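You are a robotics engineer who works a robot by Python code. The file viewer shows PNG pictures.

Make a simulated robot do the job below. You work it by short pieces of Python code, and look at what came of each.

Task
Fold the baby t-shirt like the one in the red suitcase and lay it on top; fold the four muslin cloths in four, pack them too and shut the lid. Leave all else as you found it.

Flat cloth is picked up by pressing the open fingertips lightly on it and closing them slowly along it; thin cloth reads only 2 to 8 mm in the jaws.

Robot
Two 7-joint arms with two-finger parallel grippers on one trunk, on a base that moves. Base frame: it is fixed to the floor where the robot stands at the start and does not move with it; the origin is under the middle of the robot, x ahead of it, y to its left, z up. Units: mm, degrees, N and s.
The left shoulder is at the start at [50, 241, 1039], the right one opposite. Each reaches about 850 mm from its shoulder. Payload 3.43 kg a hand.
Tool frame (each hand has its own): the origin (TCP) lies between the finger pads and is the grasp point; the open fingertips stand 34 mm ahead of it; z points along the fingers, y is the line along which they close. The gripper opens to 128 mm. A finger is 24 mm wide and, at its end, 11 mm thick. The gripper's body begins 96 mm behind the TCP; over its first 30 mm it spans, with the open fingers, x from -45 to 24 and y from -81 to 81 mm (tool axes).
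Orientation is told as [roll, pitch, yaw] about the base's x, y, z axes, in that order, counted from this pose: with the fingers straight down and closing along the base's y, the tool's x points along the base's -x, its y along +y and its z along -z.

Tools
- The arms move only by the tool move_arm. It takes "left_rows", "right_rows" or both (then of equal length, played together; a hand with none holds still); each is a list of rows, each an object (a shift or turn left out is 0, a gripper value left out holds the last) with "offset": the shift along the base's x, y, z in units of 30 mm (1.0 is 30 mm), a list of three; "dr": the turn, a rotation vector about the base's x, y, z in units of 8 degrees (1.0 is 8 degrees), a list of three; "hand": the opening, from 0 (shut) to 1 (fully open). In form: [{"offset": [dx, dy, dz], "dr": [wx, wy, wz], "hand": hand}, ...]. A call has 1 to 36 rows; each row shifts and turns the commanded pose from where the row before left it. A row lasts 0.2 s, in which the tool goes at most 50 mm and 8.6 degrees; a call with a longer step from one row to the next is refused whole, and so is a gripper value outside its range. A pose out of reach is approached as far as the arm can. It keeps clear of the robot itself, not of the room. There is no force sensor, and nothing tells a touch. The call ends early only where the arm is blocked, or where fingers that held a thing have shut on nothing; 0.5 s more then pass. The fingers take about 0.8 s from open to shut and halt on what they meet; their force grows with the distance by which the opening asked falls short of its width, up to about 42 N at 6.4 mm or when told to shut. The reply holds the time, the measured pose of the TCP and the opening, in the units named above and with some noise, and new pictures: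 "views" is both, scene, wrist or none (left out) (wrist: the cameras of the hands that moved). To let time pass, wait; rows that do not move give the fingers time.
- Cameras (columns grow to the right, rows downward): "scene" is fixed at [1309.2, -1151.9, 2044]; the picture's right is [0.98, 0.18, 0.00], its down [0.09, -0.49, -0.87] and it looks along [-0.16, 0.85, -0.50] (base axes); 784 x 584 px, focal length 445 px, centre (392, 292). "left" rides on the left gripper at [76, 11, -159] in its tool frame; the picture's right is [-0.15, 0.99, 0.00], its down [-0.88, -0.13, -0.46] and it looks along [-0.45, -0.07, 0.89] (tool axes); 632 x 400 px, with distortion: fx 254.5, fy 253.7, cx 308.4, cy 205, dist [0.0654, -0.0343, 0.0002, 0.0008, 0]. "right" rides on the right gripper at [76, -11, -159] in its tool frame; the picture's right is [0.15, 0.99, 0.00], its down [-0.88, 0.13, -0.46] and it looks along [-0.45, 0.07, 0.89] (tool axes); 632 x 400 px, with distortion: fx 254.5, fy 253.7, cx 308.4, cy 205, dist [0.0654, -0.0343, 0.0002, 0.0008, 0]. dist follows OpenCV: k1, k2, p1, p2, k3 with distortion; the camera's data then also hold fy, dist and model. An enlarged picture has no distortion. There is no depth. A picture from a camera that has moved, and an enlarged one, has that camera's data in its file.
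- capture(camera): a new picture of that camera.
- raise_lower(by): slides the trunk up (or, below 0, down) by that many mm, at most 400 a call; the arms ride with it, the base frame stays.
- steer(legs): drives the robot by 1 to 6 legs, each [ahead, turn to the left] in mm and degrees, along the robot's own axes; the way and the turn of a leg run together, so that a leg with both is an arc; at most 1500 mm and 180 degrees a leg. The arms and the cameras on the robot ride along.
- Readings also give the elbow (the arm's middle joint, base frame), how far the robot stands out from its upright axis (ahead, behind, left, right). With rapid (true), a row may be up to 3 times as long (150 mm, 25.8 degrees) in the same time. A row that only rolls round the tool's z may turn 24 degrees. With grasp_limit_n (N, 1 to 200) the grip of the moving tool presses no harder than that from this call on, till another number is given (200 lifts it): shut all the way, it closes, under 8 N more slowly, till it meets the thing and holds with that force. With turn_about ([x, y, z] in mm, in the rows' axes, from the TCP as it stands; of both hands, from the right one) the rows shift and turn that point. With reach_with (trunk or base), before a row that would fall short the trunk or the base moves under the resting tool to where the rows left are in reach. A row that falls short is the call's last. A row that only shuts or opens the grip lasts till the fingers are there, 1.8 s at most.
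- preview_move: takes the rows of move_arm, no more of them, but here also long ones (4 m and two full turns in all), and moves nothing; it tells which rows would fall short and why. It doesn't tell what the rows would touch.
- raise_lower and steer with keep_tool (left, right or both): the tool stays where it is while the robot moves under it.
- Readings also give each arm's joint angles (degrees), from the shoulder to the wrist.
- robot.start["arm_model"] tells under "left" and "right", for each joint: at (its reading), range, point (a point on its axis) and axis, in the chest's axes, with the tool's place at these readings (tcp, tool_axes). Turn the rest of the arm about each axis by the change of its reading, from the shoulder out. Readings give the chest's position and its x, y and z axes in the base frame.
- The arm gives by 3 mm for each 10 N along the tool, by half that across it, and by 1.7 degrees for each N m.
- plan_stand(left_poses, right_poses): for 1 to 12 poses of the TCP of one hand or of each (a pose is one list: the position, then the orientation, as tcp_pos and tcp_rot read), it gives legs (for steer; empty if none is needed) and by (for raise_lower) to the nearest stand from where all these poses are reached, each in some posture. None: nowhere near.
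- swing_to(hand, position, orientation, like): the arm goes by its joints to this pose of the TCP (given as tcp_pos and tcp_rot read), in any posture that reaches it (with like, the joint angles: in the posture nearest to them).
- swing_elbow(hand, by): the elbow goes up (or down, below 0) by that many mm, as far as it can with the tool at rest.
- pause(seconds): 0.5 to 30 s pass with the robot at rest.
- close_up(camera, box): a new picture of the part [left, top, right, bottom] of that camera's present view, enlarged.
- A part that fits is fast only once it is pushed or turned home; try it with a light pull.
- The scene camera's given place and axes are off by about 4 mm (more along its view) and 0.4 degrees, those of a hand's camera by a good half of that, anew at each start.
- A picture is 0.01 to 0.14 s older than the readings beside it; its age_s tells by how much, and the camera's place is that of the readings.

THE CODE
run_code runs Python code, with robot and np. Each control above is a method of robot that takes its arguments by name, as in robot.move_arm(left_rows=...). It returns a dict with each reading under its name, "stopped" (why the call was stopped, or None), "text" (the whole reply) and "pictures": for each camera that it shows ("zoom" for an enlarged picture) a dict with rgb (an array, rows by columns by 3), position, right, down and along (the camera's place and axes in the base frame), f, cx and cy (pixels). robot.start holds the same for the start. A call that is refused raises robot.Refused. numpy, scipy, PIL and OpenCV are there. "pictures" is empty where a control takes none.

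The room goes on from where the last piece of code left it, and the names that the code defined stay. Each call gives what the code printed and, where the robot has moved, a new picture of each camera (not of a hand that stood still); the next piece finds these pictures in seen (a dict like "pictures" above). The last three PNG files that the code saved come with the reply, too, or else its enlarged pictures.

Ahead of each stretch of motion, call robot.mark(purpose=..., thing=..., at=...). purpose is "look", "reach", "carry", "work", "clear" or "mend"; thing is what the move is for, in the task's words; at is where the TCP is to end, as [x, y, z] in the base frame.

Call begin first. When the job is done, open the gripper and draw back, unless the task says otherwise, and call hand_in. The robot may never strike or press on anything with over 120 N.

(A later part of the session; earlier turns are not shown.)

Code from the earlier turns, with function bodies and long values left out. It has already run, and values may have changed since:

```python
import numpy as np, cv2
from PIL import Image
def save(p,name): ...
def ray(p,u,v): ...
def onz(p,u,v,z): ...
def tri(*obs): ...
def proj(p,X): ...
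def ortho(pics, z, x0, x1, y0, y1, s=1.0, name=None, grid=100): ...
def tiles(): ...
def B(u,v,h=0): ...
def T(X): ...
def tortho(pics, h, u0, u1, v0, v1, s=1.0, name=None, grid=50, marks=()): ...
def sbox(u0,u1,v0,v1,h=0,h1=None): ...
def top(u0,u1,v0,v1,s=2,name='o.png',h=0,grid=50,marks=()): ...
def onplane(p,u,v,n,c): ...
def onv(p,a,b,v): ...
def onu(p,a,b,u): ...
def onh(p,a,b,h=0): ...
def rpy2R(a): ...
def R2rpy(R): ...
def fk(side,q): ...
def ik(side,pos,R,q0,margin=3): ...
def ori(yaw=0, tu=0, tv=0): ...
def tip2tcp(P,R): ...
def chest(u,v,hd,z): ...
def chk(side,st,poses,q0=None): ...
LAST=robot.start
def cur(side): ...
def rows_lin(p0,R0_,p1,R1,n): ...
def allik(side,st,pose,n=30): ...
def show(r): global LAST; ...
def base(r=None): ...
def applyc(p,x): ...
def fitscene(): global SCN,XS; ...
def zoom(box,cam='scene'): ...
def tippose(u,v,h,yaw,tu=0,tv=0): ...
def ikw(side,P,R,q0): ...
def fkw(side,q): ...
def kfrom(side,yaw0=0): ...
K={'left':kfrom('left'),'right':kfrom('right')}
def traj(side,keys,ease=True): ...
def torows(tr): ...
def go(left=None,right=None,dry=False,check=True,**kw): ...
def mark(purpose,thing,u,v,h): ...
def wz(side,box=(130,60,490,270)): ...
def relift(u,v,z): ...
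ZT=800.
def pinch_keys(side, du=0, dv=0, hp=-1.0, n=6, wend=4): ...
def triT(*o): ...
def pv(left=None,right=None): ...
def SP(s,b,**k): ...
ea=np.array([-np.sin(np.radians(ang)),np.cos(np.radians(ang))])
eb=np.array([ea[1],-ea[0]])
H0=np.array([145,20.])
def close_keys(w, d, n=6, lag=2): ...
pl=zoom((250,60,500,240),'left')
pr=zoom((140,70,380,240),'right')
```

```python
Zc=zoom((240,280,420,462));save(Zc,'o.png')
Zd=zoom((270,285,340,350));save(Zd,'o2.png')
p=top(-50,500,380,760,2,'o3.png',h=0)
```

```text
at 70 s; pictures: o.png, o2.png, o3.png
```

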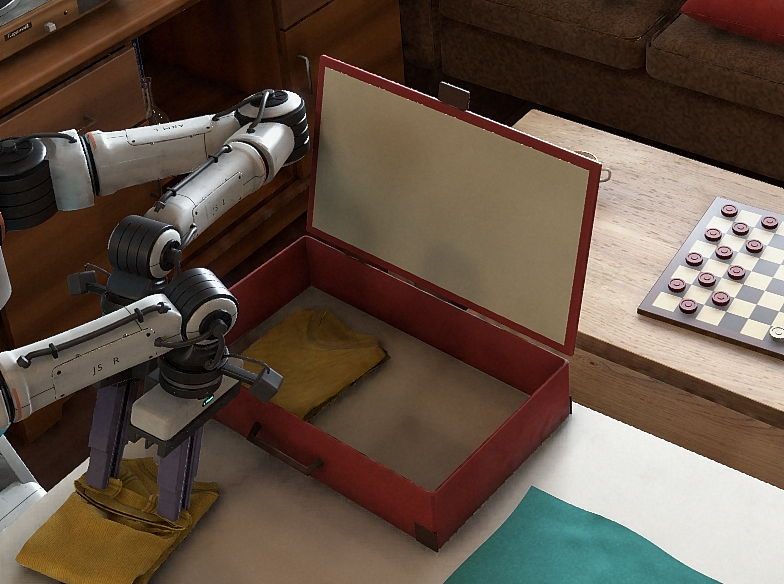

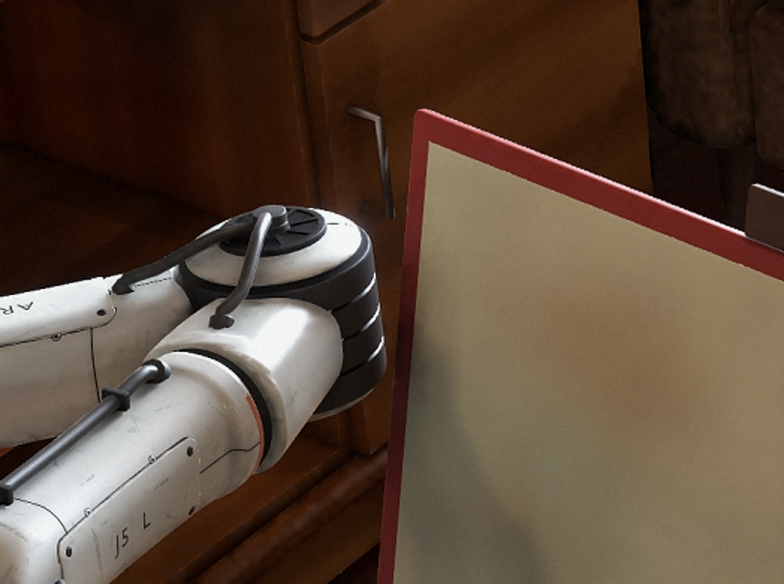

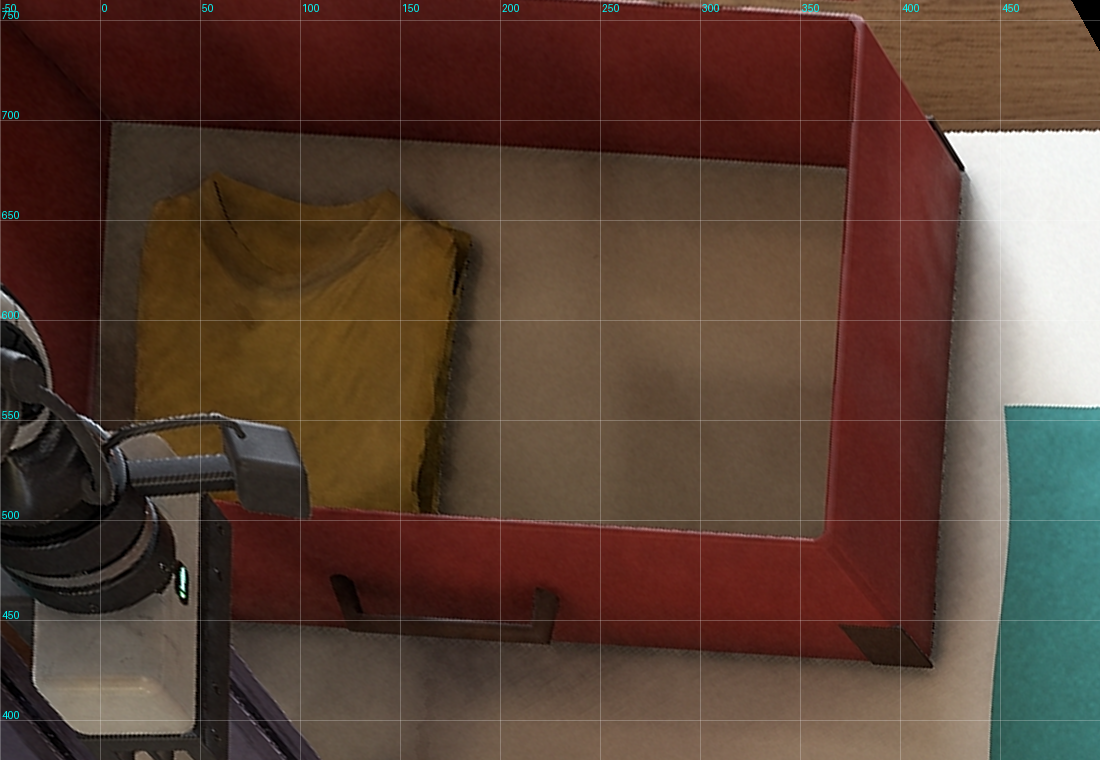

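```python
def simq(side,tr,q0,W=None):
    # follow a trajectory with the pseudo-inverse and give joint angles, elbow
    q=np.array(q0,float);out=[]
    for k in tr:
        P,R=tippose(*k[:6]);q,e=ikw(side,P,R,q);out.append((q.copy(),T(fkw(side,q)[2][3]),e))
    return out
Ksave={s:K[s].copy() for s in K}
K['left']=np.array([75.3,182.3,104,7.5,6,0,0.]);tr=traj('left',[(4,SP(228,-51,h=72,tu=4,tv=-14)),(5,SP(279,-52,h=30,tu=3,tv=-28))]);K.update(Ksave)
for q,el,e in simq('left',tr,[110,9,-83,107,106,-94,107]): print(q.round(),el.round(),round(e,1))
robot.mark(purpose='mend',thing='elbow clear of the suitcase lid',at=list(LAST['left_tcp_pos']))
r=robot.swing_elbow(hand='left',by=170);show(r)
```

```text
[110.   9. -83. 107. 106. -94. 106.] [ 76. 481. 348.] 0.0
[109.  13. -83. 110. 105. -92. 106.] [ 76. 500. 341.] 0.0
[106.  19. -82. 116. 104. -89. 106.] [ 73. 533. 327.] 0.0
[103.  26. -81. 122. 102. -86. 105.] [ 64. 571. 310.] 0.0
[101.  33. -81. 126. 101. -83. 102.] [ 52. 603. 294.] 0.0
[ 98.  39. -80. 130. 100. -80. 100.] [ 37. 630. 278.] 0.0
[ 94.  45. -80. 133.  98. -76.  96.] [ 17. 658. 261.] 0.0
[ 91.  51. -80. 135.  97. -73.  92.] [ -6. 681. 248.] 0.0
[ 88.  56. -80. 137.  97. -70.  88.] [-25. 697. 238.] 0.0
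[ 87.  58. -80. 137.  97. -68.  86.] [-35. 705. 234.] 0.0
t 72.3 stopped None
  l tip [ 57.5 289.3  30.8] w 4.9 elb [-59. 664. 405.] q [ 141   46 -139  137  119  -34   72]
  r tip [152.4 302.5  28.8] w 4.9 elb [ 74.  80. 299.] q [ 102  -17  -98   55  110 -101 -116]
at 72 s; pictures: scene
```

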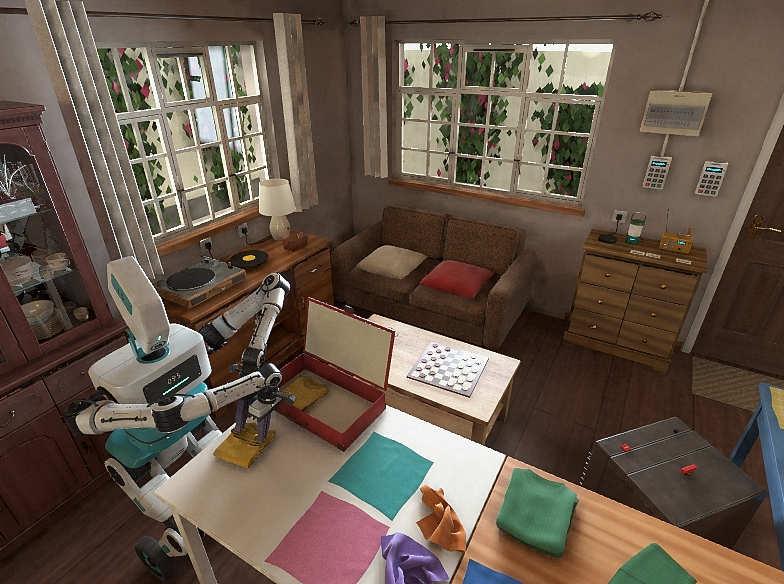

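```python
CASE=dict(o=np.array([416.,427.]),ang=-3.5,lid=103.)
def C2T(a,b,h=0):
    t=np.radians(CASE['ang']);return np.array([CASE['o'][0]+a*np.cos(t)-b*np.sin(t),CASE['o'][1]+a*np.sin(t)+b*np.cos(t),h])
def T2C(X):
    X=np.array(X,float);t=np.radians(CASE['ang']);d=X[...,:2]-CASE['o']
    return np.stack([d[...,0]*np.cos(t)+d[...,1]*np.sin(t),-d[...,0]*np.sin(t)+d[...,1]*np.cos(t),X[...,2]],-1)
def boxd(P,lo,hi): return np.linalg.norm(np.maximum(0,np.maximum(np.array(lo)-P,P-np.array(hi))),axis=-1)
def obst(X):
    c=T2C(X);L,D,Hh=426,252,87
    d={'wall':np.min([boxd(c,[-L,0,0],[0,7,Hh]),boxd(c,[-L,D-7,0],[0,D,Hh]),boxd(c,[-L,0,0],[-L+7,D,Hh]),boxd(c,[-7,0,0],[0,D,Hh])],0),'handle':boxd(c,[-270,-28,25],[-155,0,50])}
    t=np.radians(CASE['lid']);e=np.array([-np.cos(t),np.sin(t)]);n=np.array([np.sin(t),np.cos(t)]);r=c[:,1:]-[D+2,Hh]
    d['lid']=boxd(np.stack([c[:,0],r@e,r@n],1),[-L,0,-2],[0,256,12])
    return d
def bodypts(side,q,w):
    p,R,pts,ax=fkw(side,q);P=[];r=[];nm=[]
    for a,b,rad,name in ((pts[1],pts[3],48,'upper'),(pts[3],pts[5],45,'fore'),(pts[5],p-130*R[:,2],48,'wrist')):
        for s in np.linspace(0,1,7):P.append(a+(b-a)*s);r.append(rad);nm.append(name)
    P.append(pts[3]);r.append(68);nm.append('elbow');P.append(pts[5]);r.append(58);nm.append('wrist')
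    for y in np.linspace(-81,81,7):
        for x in (-45 if abs(y)<30 else -24,24):
            for z in (-96,-140):P.append(p+R@[x,y,z]);r.append(0);nm.append('body')
    P.append(p+R@[76,11 if side=='left' else -11,-165]);r.append(28);nm.append('cam')
    for sg in (-1,1):
        for z,th in ((34,11),(15,11),(12,16),(-20,18),(-60,20),(-96,22)):
            for x in (-12,12):P.append(p+R@[x,sg*(w/2+th),z]);r.append(0);nm.append('finger')
    return T(np.array(P)),np.array(r),nm
def clear(side,tr):
    res={};o=simq(side,tr,LAST[side+'_joint angles'])
    for i,((q,el,e),k) in enumerate(zip(o,tr)):
        P,r,nm=bodypts(side,q,k[6])
        ob=obst(P);ob['table']=np.where([n=='finger' for n in nm],999,boxd(P,[-10,-10,-40],[2000,700,0]))
        for name,d in ob.items():
            d=d-r;j=int(np.argmin(d))
            if d[j]<res.get(name,(1e9,))[0]:res[name]=(round(float(d[j])),nm[j],i)
    return res,o
_go=go
def go(left=None,right=None,dry=False,ok=(),lim=10,**kw):
    tr={s:(k if isinstance(k,np.ndarray) else traj(s,k)) for s,k in (('left',left),('right',right)) if k is not None}
    bad=False
    for s,t in tr.items():
        res,o=clear(s,t);near={k:v for k,v in res.items() if v[0]<45}
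        if near or dry: print(s,'clearance',near,'end q',o[-1][0].round(),'elb',o[-1][1].round(),'ikerr %.0f'%max(x[2] for x in o))
        if any(v[0]<lim and k not in ok for k,v in res.items()): bad=True
    if bad and not dry: raise RuntimeError('too near')
    return _go(**tr,dry=dry,**kw)
Kl=[(3,SP(275,-52,h=37,w=44,tv=-24)),(2,dict(h=38,tv=-18)),(6,SP(332,-52,h=38,tv=-2,tu=4)),(4,SP(335,-54,h=90,tv=2))]
Kr=[(3,SP(275,44,h=35,w=44,tv=-10)),(2,dict(h=36,tv=-7)),(6,SP(332,44,h=36,tv=3)),(4,SP(330,56,h=90,tv=5))]
go(Kl,Kr,dry=True)
```

```text
Traceback (most recent call last):
  File "code41", line 49, in <module>
    go(Kl,Kr,dry=True)
    ~~^^^^^^^^^^^^^^^^
  File "code41", line 42, in go
    res,o=clear(s,t);near={k:v for k,v in res.items() if v[0]<45}
          ~~~~~^^^^^
  File "code41", line 31, in clear
    P,r,nm=bodypts(side,q,k[6])
           ~~~~~~~^^^^^^^^^^^^^
  File "code41", line 16, in bodypts
    p,R,pts,ax=fkw(side,q);P=[];r=[];nm=[]
    ^^^^^^^^^^
ValueError: not enough values to unpack (expected 4, got 3)
at 72 s; pictures: none, as the robot has not moved
```

```python
def bodypts(side,q,w):
    p,R,pts=fkw(side,q);P=[];r=[];nm=[]
    for a,b,rad,name in ((pts[1],pts[3],48,'upper'),(pts[3],pts[5],45,'fore'),(pts[5],p-130*R[:,2],48,'wrist')):
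        for s in np.linspace(0,1,7):P.append(a+(b-a)*s);r.append(rad);nm.append(name)
    P.append(pts[3]);r.append(68);nm.append('elbow');P.append(pts[5]);r.append(58);nm.append('wrist')
    for y in np.linspace(-81,81,7):
        for x in (-45 if abs(y)<30 else -24,24):
            for z in (-96,-140):P.append(p+R@[x,y,z]);r.append(0);nm.append('body')
    P.append(p+R@[76,11 if side=='left' else -11,-165]);r.append(28);nm.append('cam')
    for sg in (-1,1):
        for z,th in ((34,11),(15,11),(12,16),(-20,18),(-60,20),(-96,22)):
            for x in (-12,12):P.append(p+R@[x,sg*(w/2+th),z]);r.append(0);nm.append('finger')
    return T(np.array(P)),np.array(r),nm
go(Kl,Kr,dry=True)
```

```text
left clearance {'wall': (31, 'body', 0)} end q [ 155.   28. -130.  130.  132.  -62.   78.] elb [-84. 582. 490.] ikerr 0
right clearance {'handle': (24, 'finger', 11)} end q [ 105.  -12.  -89.   57.  113.  -94. -116.] elb [ 78.  57. 319.] ikerr 0
left rows 15 max step 18 mm 3.2 deg
right rows 15 max step 19 mm 2.0 deg
PREVIEW: every row is in reach
at 72 s; pictures: scene
```

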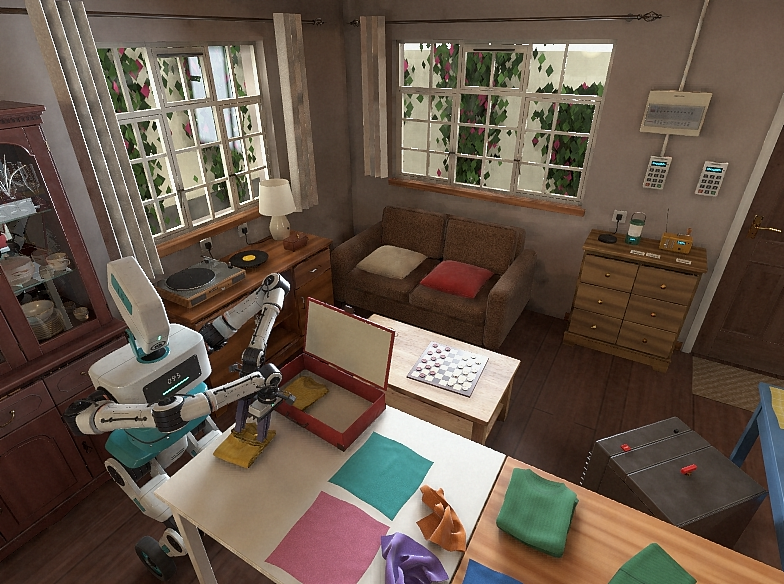

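```python
mark('clear','baby t-shirt',*(H0+330*ea+56*eb),90)
go(Kl,Kr)
save(zoom((100,60,420,260),'left'),'o2.png');save(zoom((220,60,540,260),'right'),'o3.png');save(zoom((200,410,290,480)),'o.png')
```

```text
left clearance {'wall': (31, 'body', 0)} end q [ 155.   28. -130.  130.  132.  -62.   78.] elb [-84. 582. 490.] ikerr 0
right clearance {'handle': (24, 'finger', 11)} end q [ 105.  -12.  -89.   57.  113.  -94. -116.] elb [ 78.  57. 319.] ikerr 0
t 75.7 stopped None
  l tip [ 47.7 345.3  90.3] w 44.1 elb [-60. 605. 461.] q [ 147   33 -122  130  126  -68   84]
  r tip [157.7 354.2  90.1] w 43.8 elb [ 77.  57. 321.] q [ 106  -12  -90   57  114  -94 -117]
  err l [-0.   0.2  0.3 -0.1 -0.1 -0.2]
  err r [ 0.2 -0.2  0.1  0.2 -0.3  0. ]
at 76 s; pictures: scene, right, left, o2.png, o3.png, o.png
```

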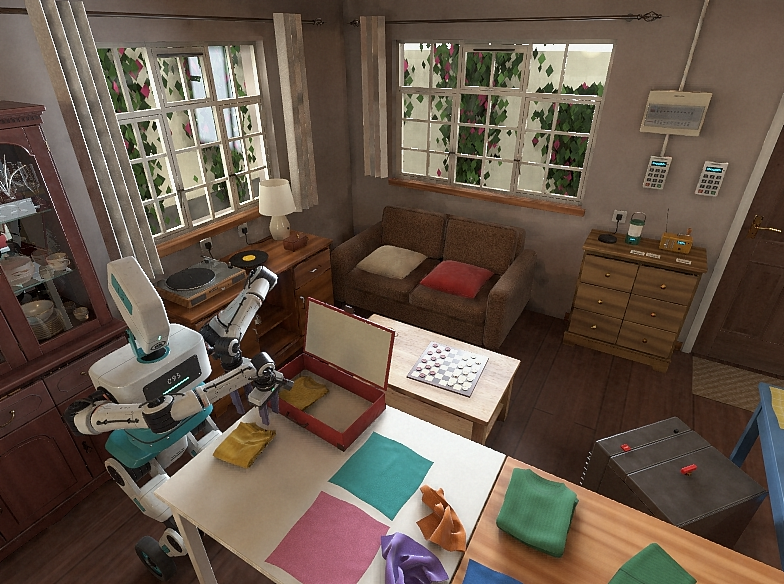

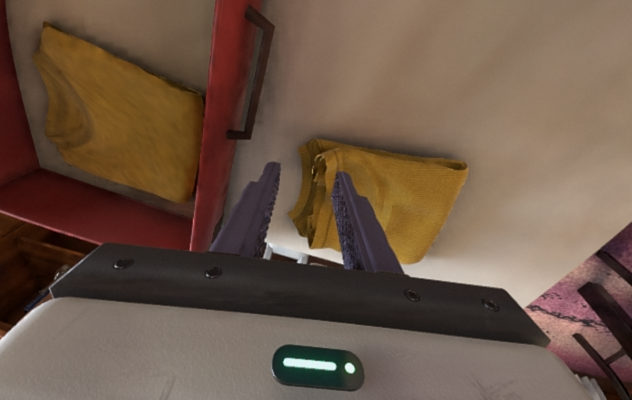

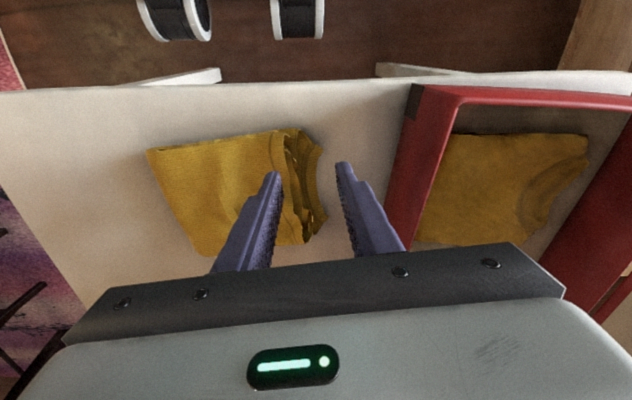

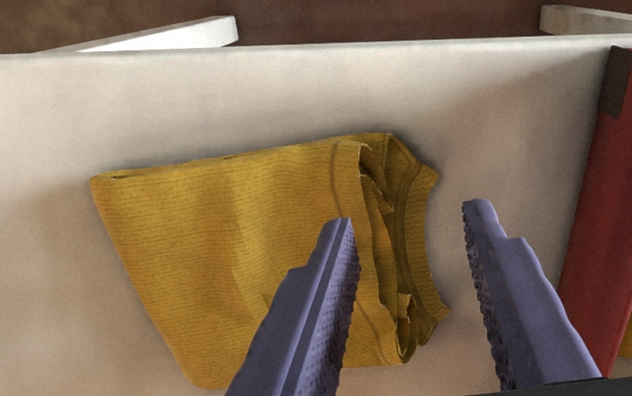

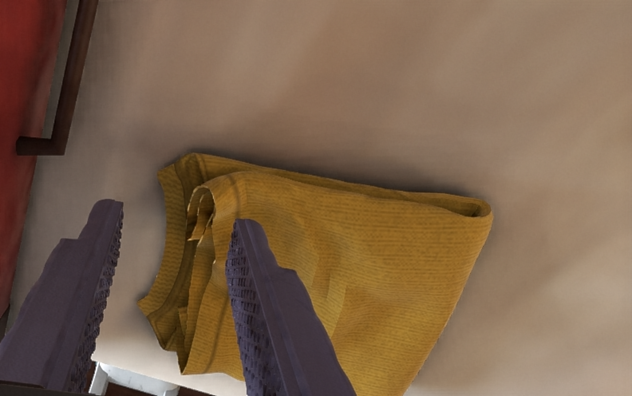

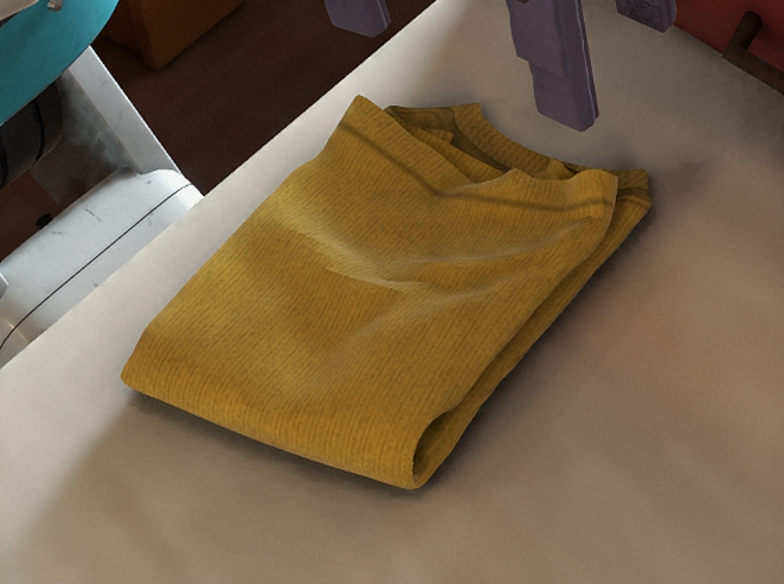

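```python
Ps=zoom((200,410,290,480));Pl=zoom((100,60,420,260),'left');Pr=zoom((220,60,540,260),'right')
print('crease far corner',triT((Ps,414,455),(Pr,490,207)),'near',triT((Ps,124,372),(Pl,91,178)))
print('hem near',triT((Ps,358,96),(Pl,366,143)),'hem far',triT((Ps,616,176),(Pr,203,186)))
print('shoulder far',triT((Ps,650,172),(Pr,192,154)),'near',triT((Ps,388,107),(Pl,388,133)))
a=tortho([Pr],10,0,240,130,400,2.5,'o.png');b=tortho([Ps],10,0,240,130,400,2.5,'o2.png')
Image.fromarray(np.hstack([np.array(Image.open('o.png')),np.array(Image.open('o2.png'))])).save('o.png')
Ml=zoom((380,60,632,270),'left');Mr=zoom((10,0,290,240),'right');Ms=zoom((262,365,342,425))
for i,p in enumerate((Ml,Mr,Ms)): tortho([p],18,-20,260,420,720,1.6,'t%d.png'%i)
Image.fromarray(np.hstack([np.array(Image.open('t%d.png'%i)) for i in range(3)])).save('o2.png')
```

```text
crease far corner (array([187.9, 208.5,  21.8]), [2.5, 2.5]) near (array([ 45.1, 181.1,  12.2]), [0.4, 0.4])
hem near (array([ 25.6, 327.5,  27.4]), [0.0, 0.0]) hem far (array([158.8, 348.9,  31.9]), [0.2, 0.2])
shoulder far (array([171.7, 358.1,  32.5]), [1.7, 1.7]) near (array([ 26. , 339.2,   9.8]), [1.0, 1.0])
at 76 s; pictures: t1.png, t2.png, o2.png
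```

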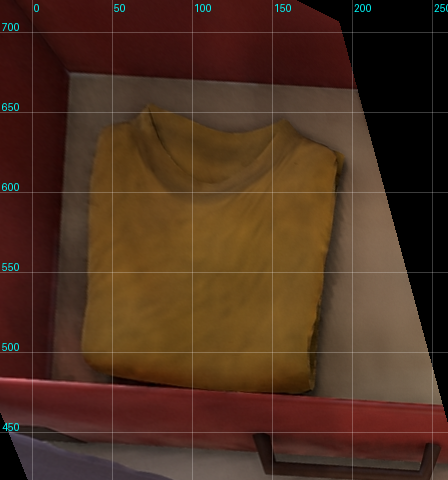

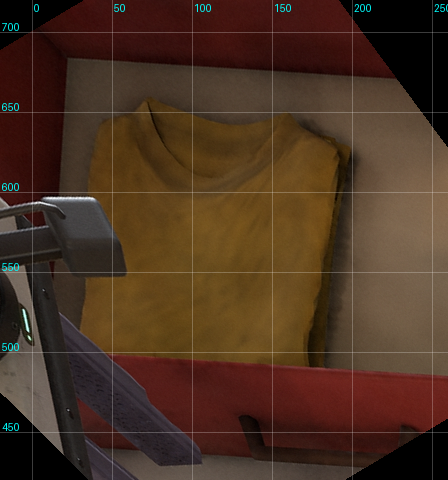

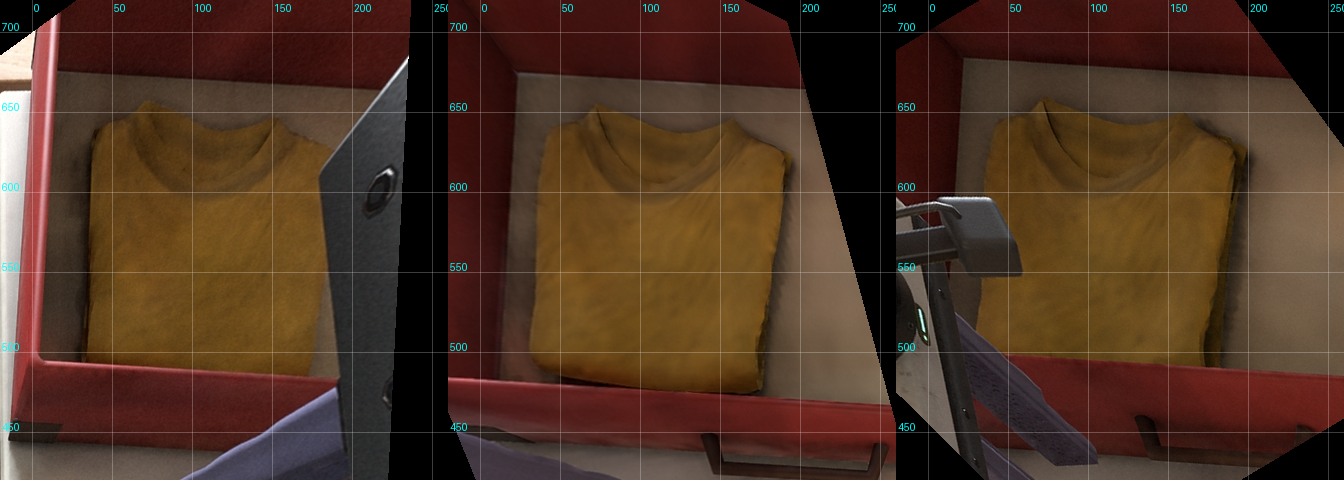

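View /workdir/runs/start0/o.png

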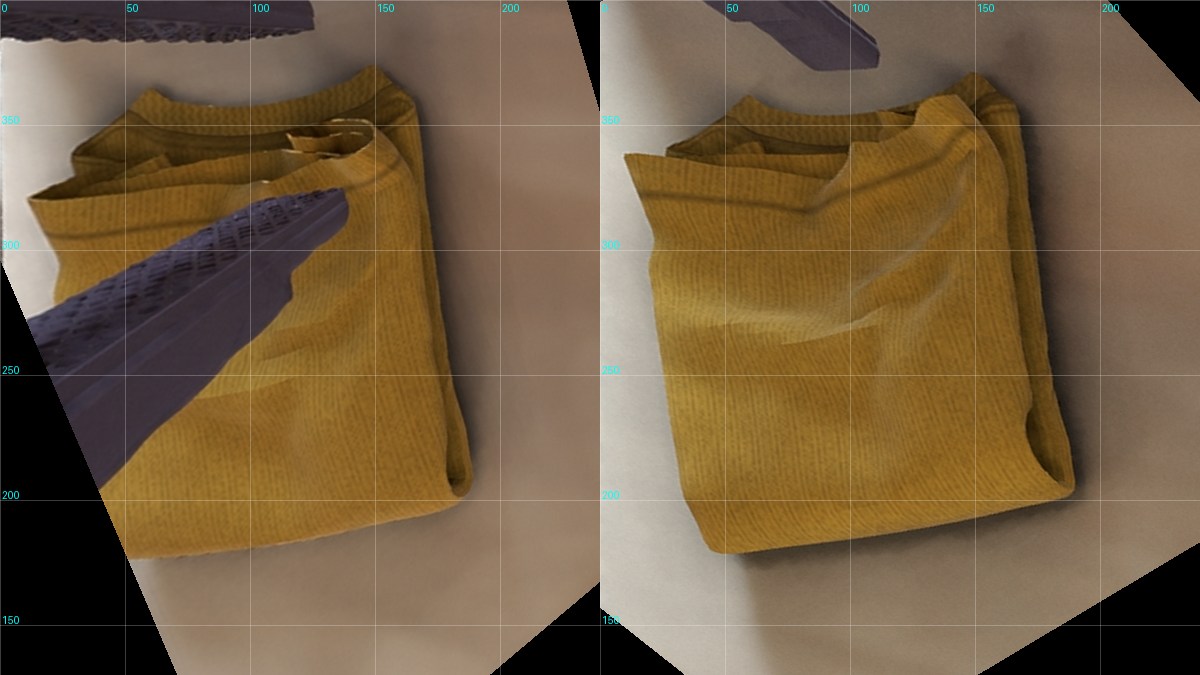

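```python
ang=9.;ea=np.array([-np.sin(np.radians(ang)),np.cos(np.radians(ang))]);eb=np.array([ea[1],-ea[0]]);H0=np.array([115.5,185.5])
def lean(deg,d): return dict(tu=deg*d[0],tv=deg*d[1])
mark('reach','baby t-shirt',*(H0+14*ea),2)
Kr=[(7,dict(u=200,v=190,h=130,yaw=150,tu=-3,tv=0)),(9,dict(u=190,v=-15,h=150,yaw=90,tu=0,w=44))]
Kl=[(3,dict(h=95,v=335)),(8,SP(45,-12,h=80,yaw=9,w=34,**lean(6,ea))),(5,SP(14,0,h=38))]
go(Kl,Kr)
pl=zoom((200,60,460,250),'left');save(pl,'o2.png');tortho([pl],10,20,220,140,300,4,'o3.png',marks=[H0-3*ea,H0+31*ea]);save(zoom((200,410,290,480)),'o.png')
```

```text
t 79.4 stopped None
  l tip [113.6 198.8  37.6] w 35.1 elb [ 32. 431. 431.] q [ 130   -1 -120   96  131  -69   84]
  r tip [190.5 -14.5 149.8] w 43.8 elb [ -10. -232.  368.] q [ 124   44 -103   96  115  -98  -39]
  err l [ 0.3 -0.5 -0.4  0.1  0.1  0. ]
  err r [ 0.5  0.5 -0.2  0.   0.3 -0.1]
at 79 s; pictures: scene, right, left, o2.png, o3.png, o.png
```

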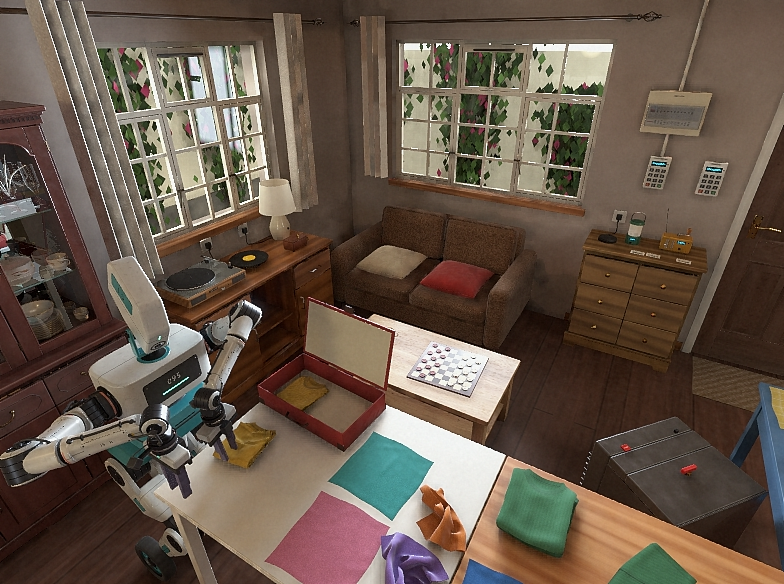

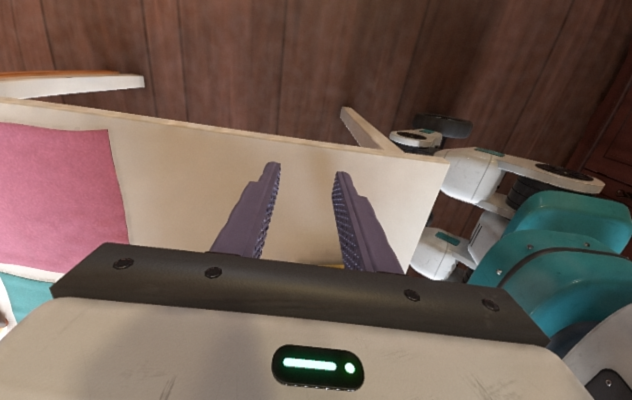

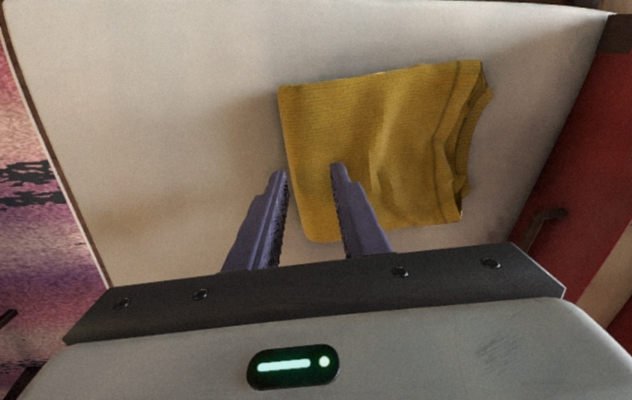

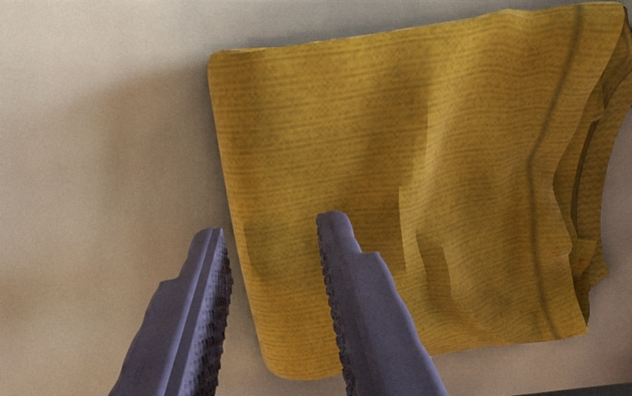

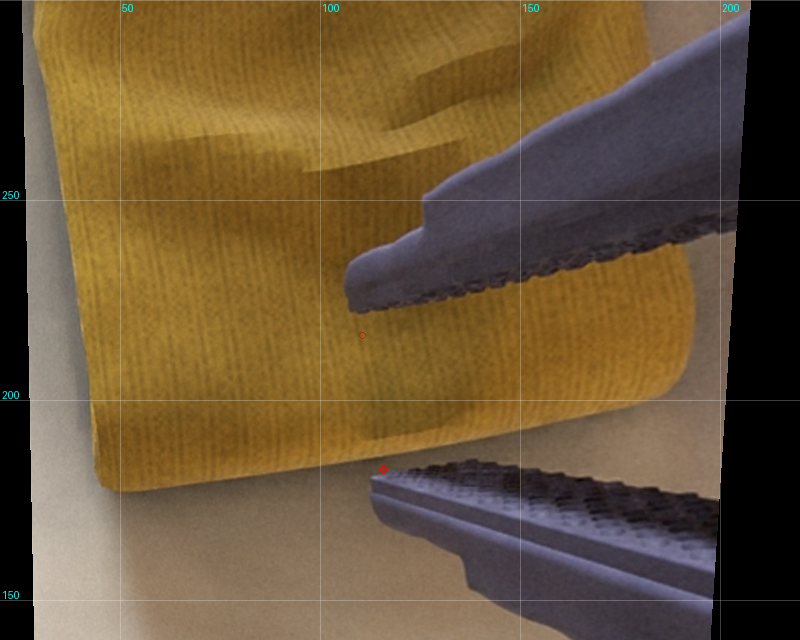

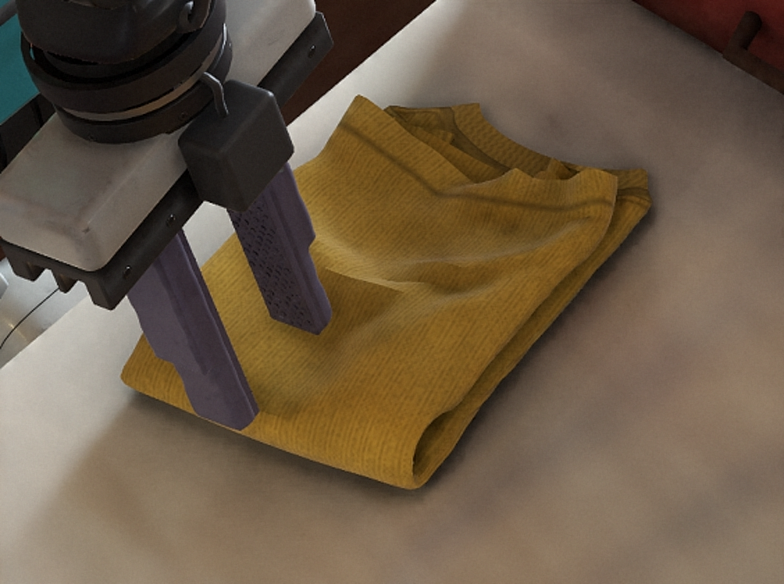

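```python
go([(3,SP(12.5,0,h=14)),(3,dict(h=1.5))])
save(zoom((230,110,400,230),'left'),'o.png')
go(close_keys(34,11*ea))
save(zoom((200,60,460,250),'left'),'o2.png');save(zoom((200,410,290,480)),'o3.png')
```

```text
t 81.0 stopped None
  l tip [113.8 198.4   4.9] w 33.3 elb [ 42. 422. 416.] q [ 127   -2 -122   96  128  -66   86]
  r tip [190.2 -14.3 150.1] w 43.8 elb [ -10. -232.  368.] q [ 124   44 -103   96  115  -98  -39]
  err l [0.3 0.6 3.4 0.1 0.1 0.3]
t 83.6 stopped None
  l tip [112.3 206.5   5.6] w 3.8 elb [ 38. 430. 421.] q [ 128   -1 -123   99  129  -64   86]
  r tip [190.4 -14.7 150.1] w 43.8 elb [ -10. -232.  367.] q [ 124   44 -103   96  115  -98  -39]
  err l [ 0.4 -2.2  3.2  0.1  0.3 -0.2]
at 84 s; pictures: scene, left, o.png, o2.png, o3.png
```

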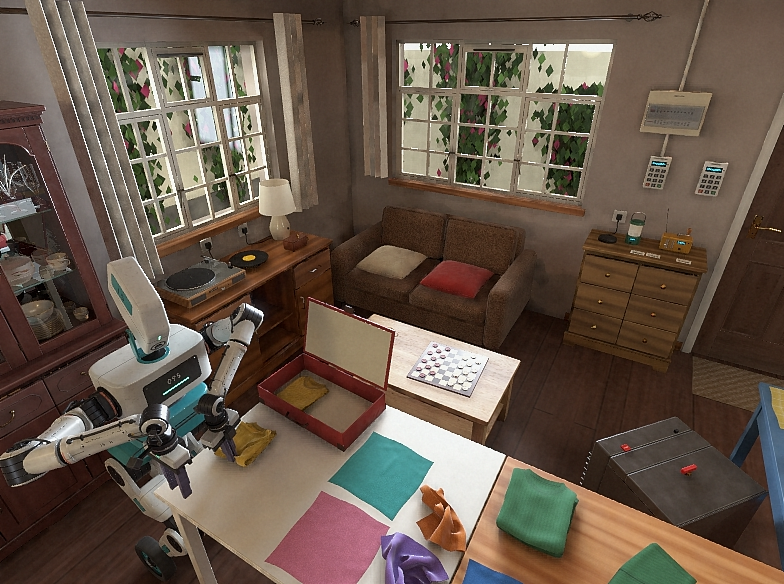

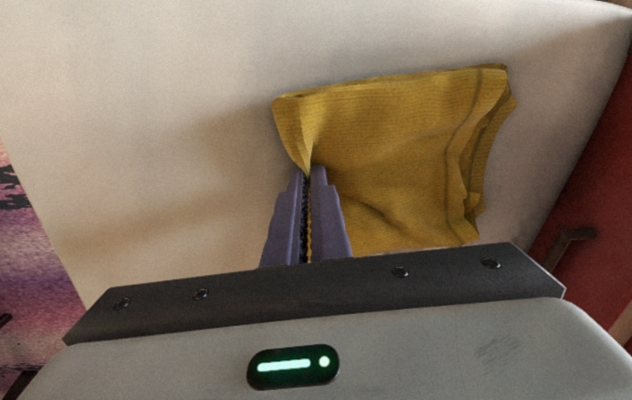

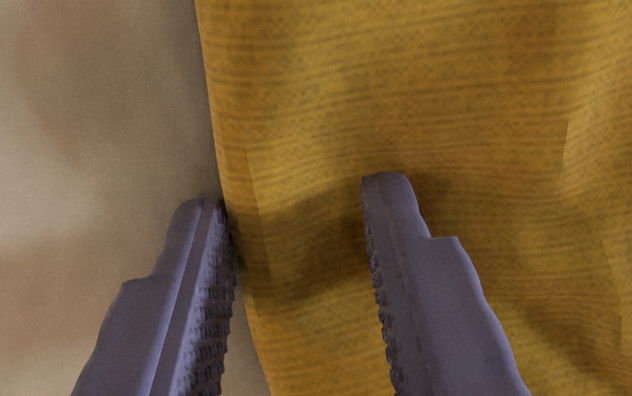

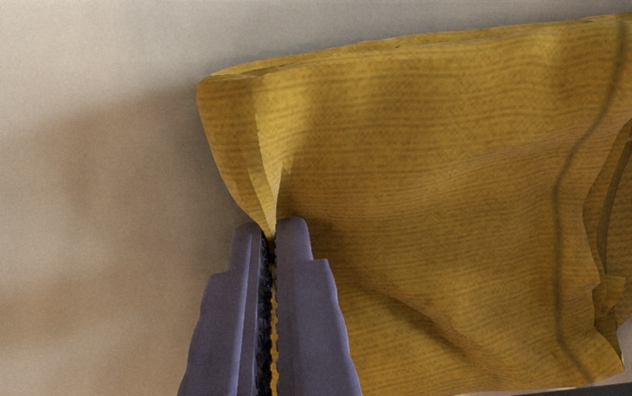

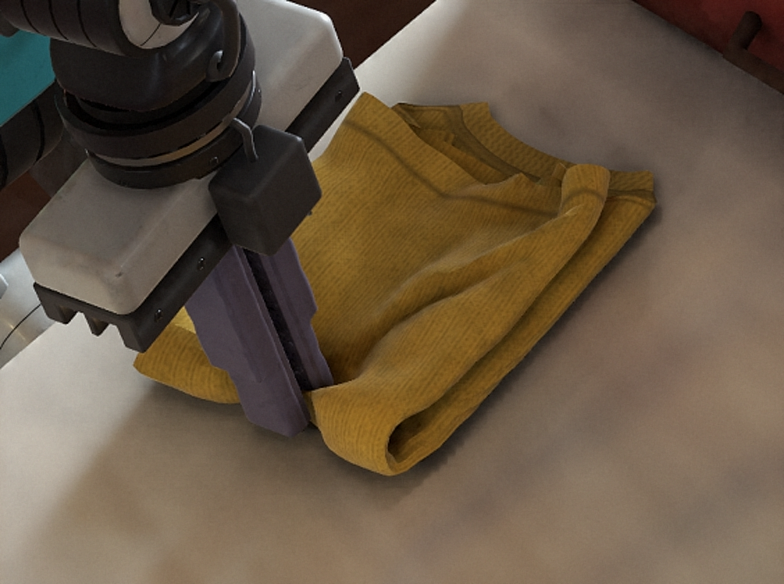

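```python
mark('carry','baby t-shirt',103,497,45)
go([(2,SP(26,0,h=16)),(5,SP(75,0,h=95,**lean(10,ea))),(6,SP(130,0,h=205,**lean(8,ea)))])
save(zoom((180,90,460,260),'left'),'o2.png');save(zoom((180,370,320,475)),'o3.png')
```

```text
t 86.7 stopped None
  l tip [ 95.3 313.4 205.4] w 3.8 elb [-42. 540. 483.] q [ 146   20 -114   99  139  -93   73]
  r tip [190.6 -14.7 149.9] w 43.8 elb [ -10. -232.  368.] q [ 124   44 -103   96  115  -98  -39]
  err l [ 0.1 -0.5  0.4 -0.1  0.2  0.1]
at 88 s; pictures: scene, left, o2.png, o3.png
```

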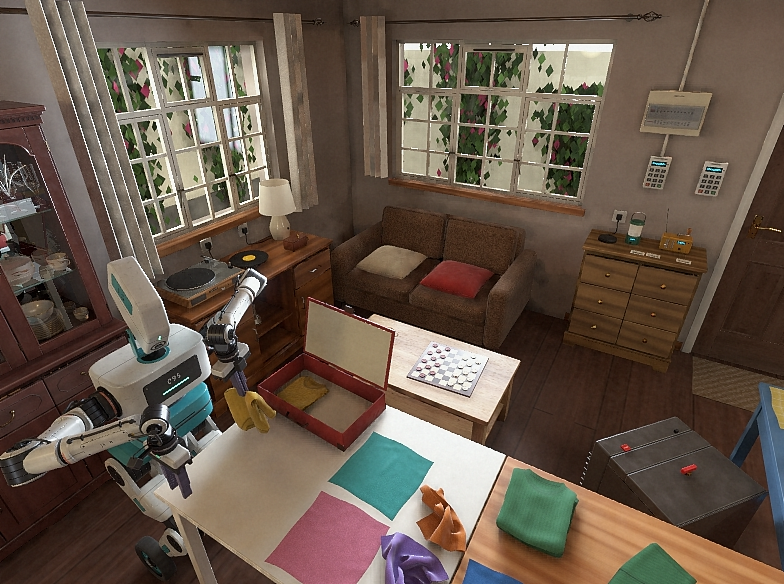

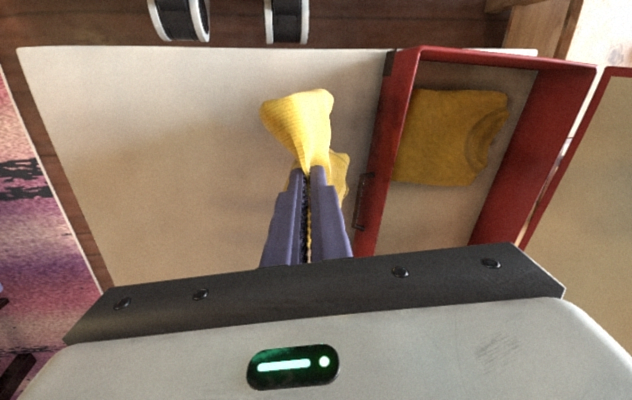

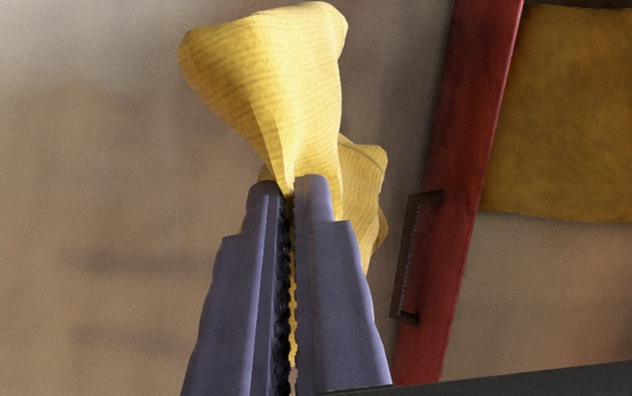

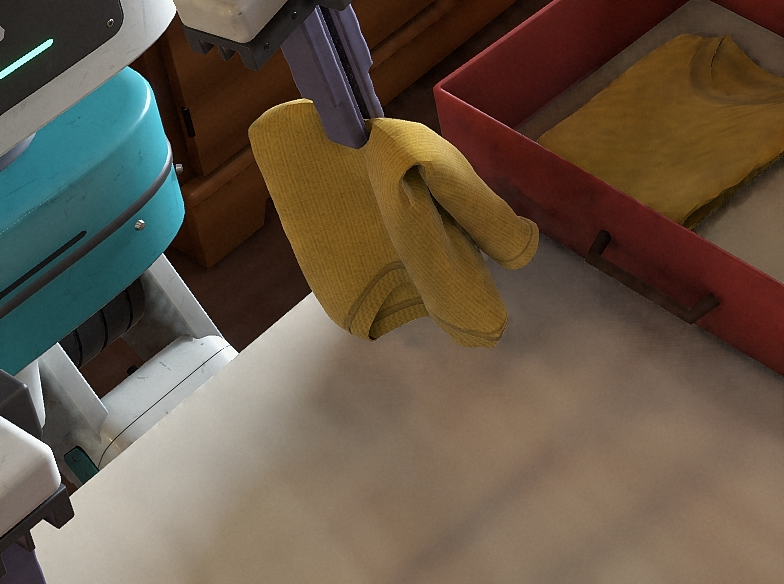

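```python
Kl=[(8,dict(u=105,v=365,h=280,yaw=-38,tu=3,tv=6)),(12,dict(u=112,v=500,h=295,yaw=-128,tu=3,tv=14)),(9,dict(u=110,v=590,h=262,yaw=-184,tu=2,tv=32))]
go(Kl,dry=True)
```

```text
left clearance {} end q [ 161.   41. -134.  105.  113. -112. -146.] elb [-124.  645.  465.] ikerr 0
left rows 29 max step 15 mm 8.3 deg
PREVIEW: every row is in reach
at 88 s; pictures: scene
```

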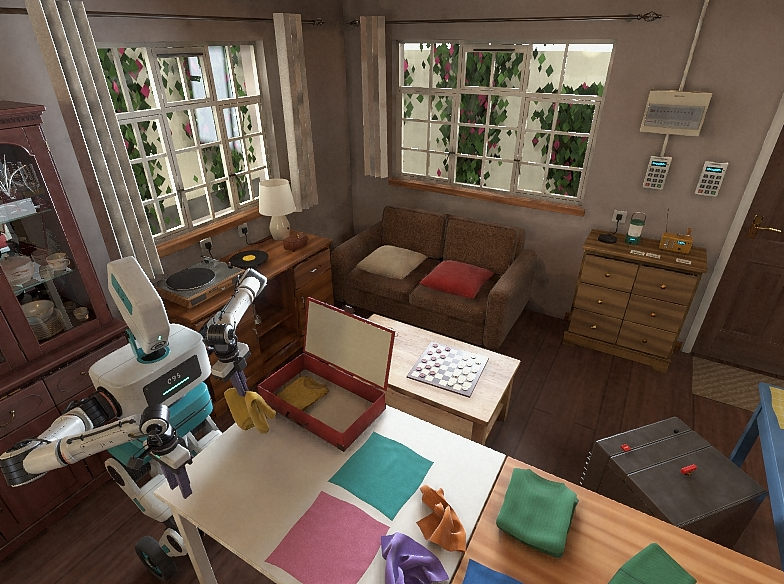

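```python
go(Kl)
save(zoom((160,60,480,260),'left'),'o2.png');Ps=zoom((250,320,370,420));save(Ps,'o3.png')
```

```text
t 94.6 stopped None
  l tip [110.4 589.8 262.5] w 3.5 elb [-113.  653.  453.] q [ 158   43 -128  105  111 -115 -145]
  r tip [190.7 -14.6 149.9] w 43.8 elb [ -10. -232.  367.] q [ 124   44 -103   96  115  -98  -39]
  err l [ 0.4 -0.2  0.5 -0.1 -0.2 -0.1]
at 96 s; pictures: scene, left, o2.png, o3.png
```

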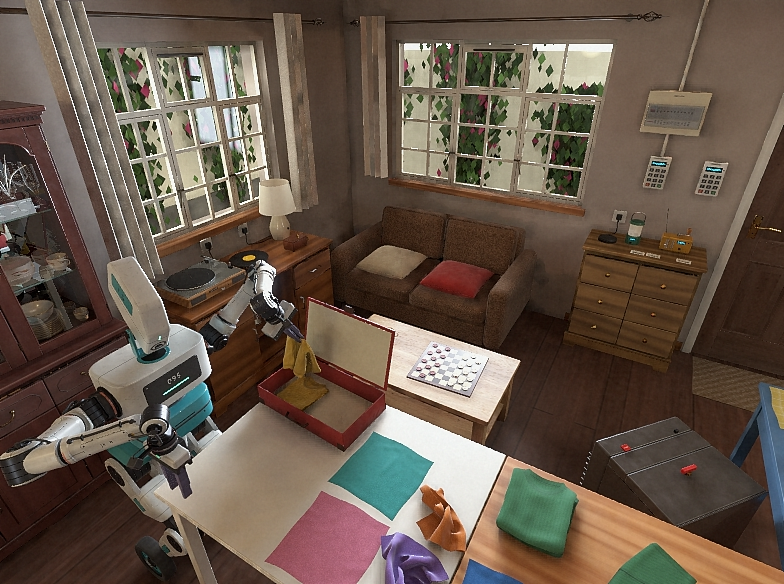

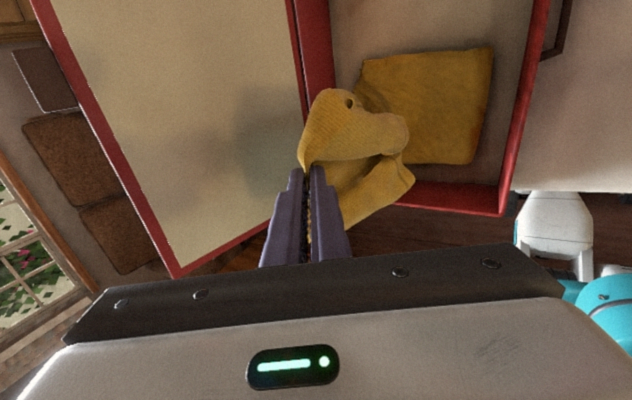

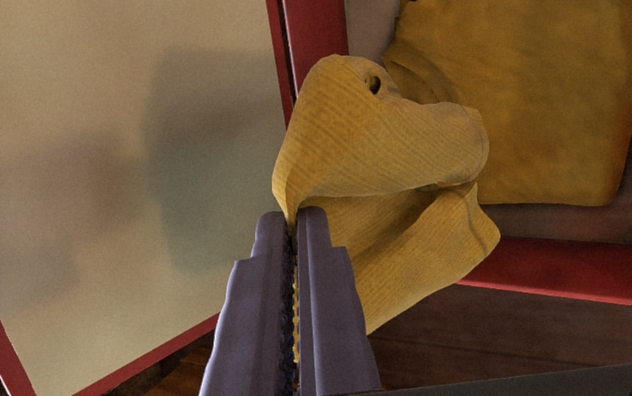

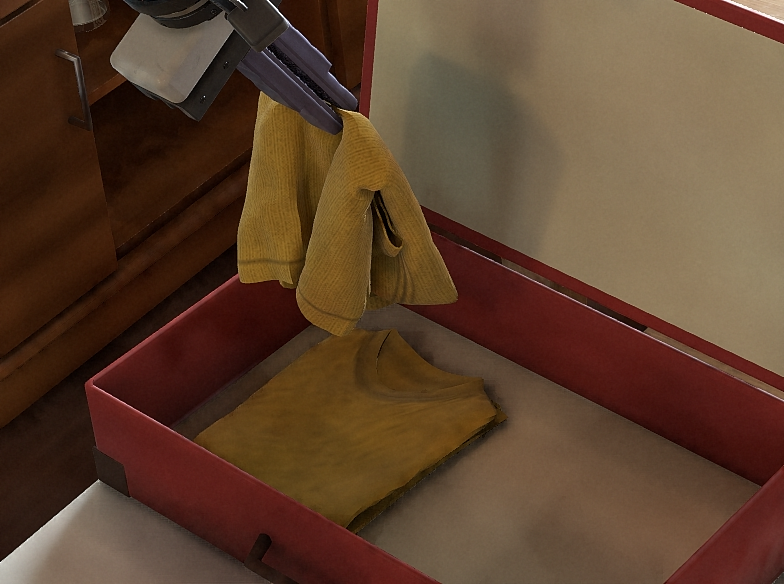

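```python
Pl=zoom((160,60,480,260),'left');Ps2=zoom((275,335,335,390));save(Ps2,'o3.png');Pl2=zoom((300,80,440,230),'left');save(Pl2,'o2.png')
def epi(pa,uv,pb,hs):
    o,d=ray(pa,*uv);X=[o+d*(ZT+h-o[2])/d[2] for h in hs];return [(T(x).round().tolist(),q.round().tolist()) for x,q in zip(X,proj(pb,X))]
for uv in [(298,292),(340,334),(240,282),(456,296)]: print(uv,epi(Ps,uv,Pl2,[80,100,120,140]))
```

```text
(298, 292) [([43.0, 602.0, 80.0], [335.0, 247.0]), ([61.0, 584.0, 100.0], [352.0, 228.0]), ([80.0, 567.0, 120.0], [373.0, 205.0]), ([98.0, 550.0, 140.0], [398.0, 177.0])]
(340, 334) [([97.0, 583.0, 80.0], [362.0, 146.0]), ([114.0, 566.0, 100.0], [383.0, 117.0]), ([132.0, 549.0, 120.0], [408.0, 81.0]), ([149.0, 532.0, 140.0], [440.0, 37.0])]
(240, 282) [([1.0, 589.0, 80.0], [364.0, 316.0]), ([20.0, 572.0, 100.0], [382.0, 303.0]), ([39.0, 555.0, 120.0], [404.0, 287.0]), ([58.0, 538.0, 140.0], [431.0, 267.0])]
(456, 296) [([139.0, 654.0, 80.0], [223.0, 77.0]), ([156.0, 636.0, 100.0], [232.0, 45.0]), ([173.0, 618.0, 120.0], [243.0, 5.0]), ([189.0, 600.0, 140.0], [256.0, -43.0])]
at 97 s; pictures: o3.png, o2.png
```

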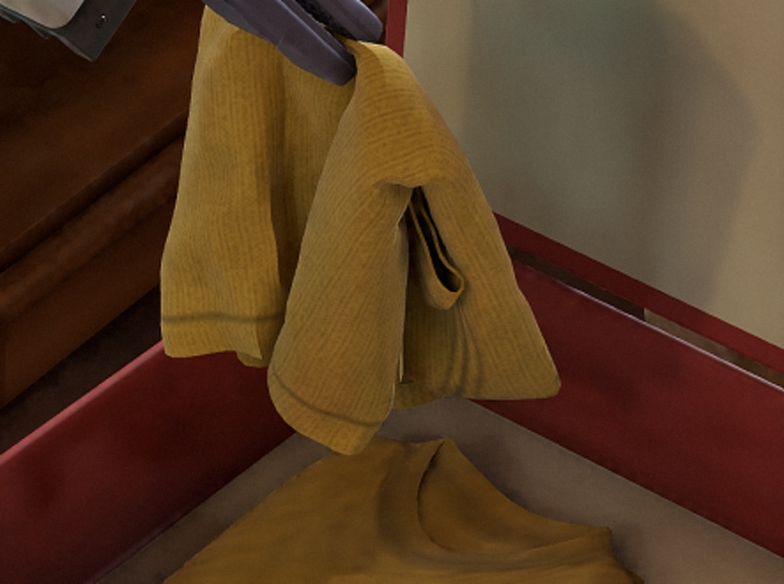

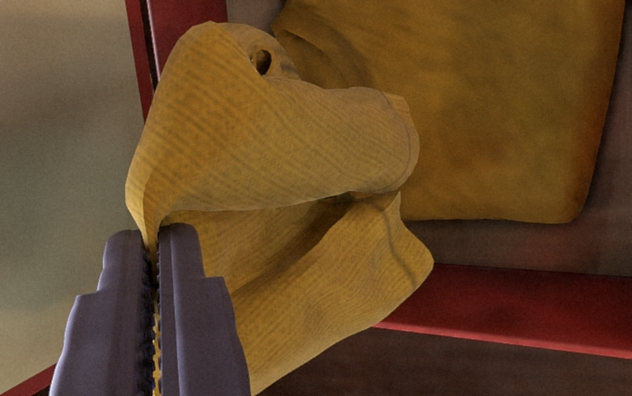

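```python
Kl=[(6,dict(u=115,v=500,h=292,yaw=-160,tu=3,tv=15)),(10,dict(u=150,v=260,h=265,yaw=-85,tu=0,tv=-5)),(11,dict(u=170,v=-20,h=200,yaw=-8,tu=0,tv=-30)),(6,dict(v=-72,h=95,yaw=0,tv=-38))]
Kr=[(12,dict(u=150,v=-260,h=190)),(4,dict(v=-270))]
go(Kl,Kr,dry=True)
```

```text
left clearance {} end q [ 123.  -16. -121.   68.  160.  -38.   52.] elb [ 40. 353. 390.] ikerr 0
right clearance {} end q [ 146.   68. -123.   83.  107. -112.  -77.] elb [-124. -312.  342.] ikerr 0
left rows 33 max step 29 mm 9.0 deg
right rows 33 max step 28 mm 0.0 deg
PREVIEW: every row is in reach
at 97 s; pictures: scene
```

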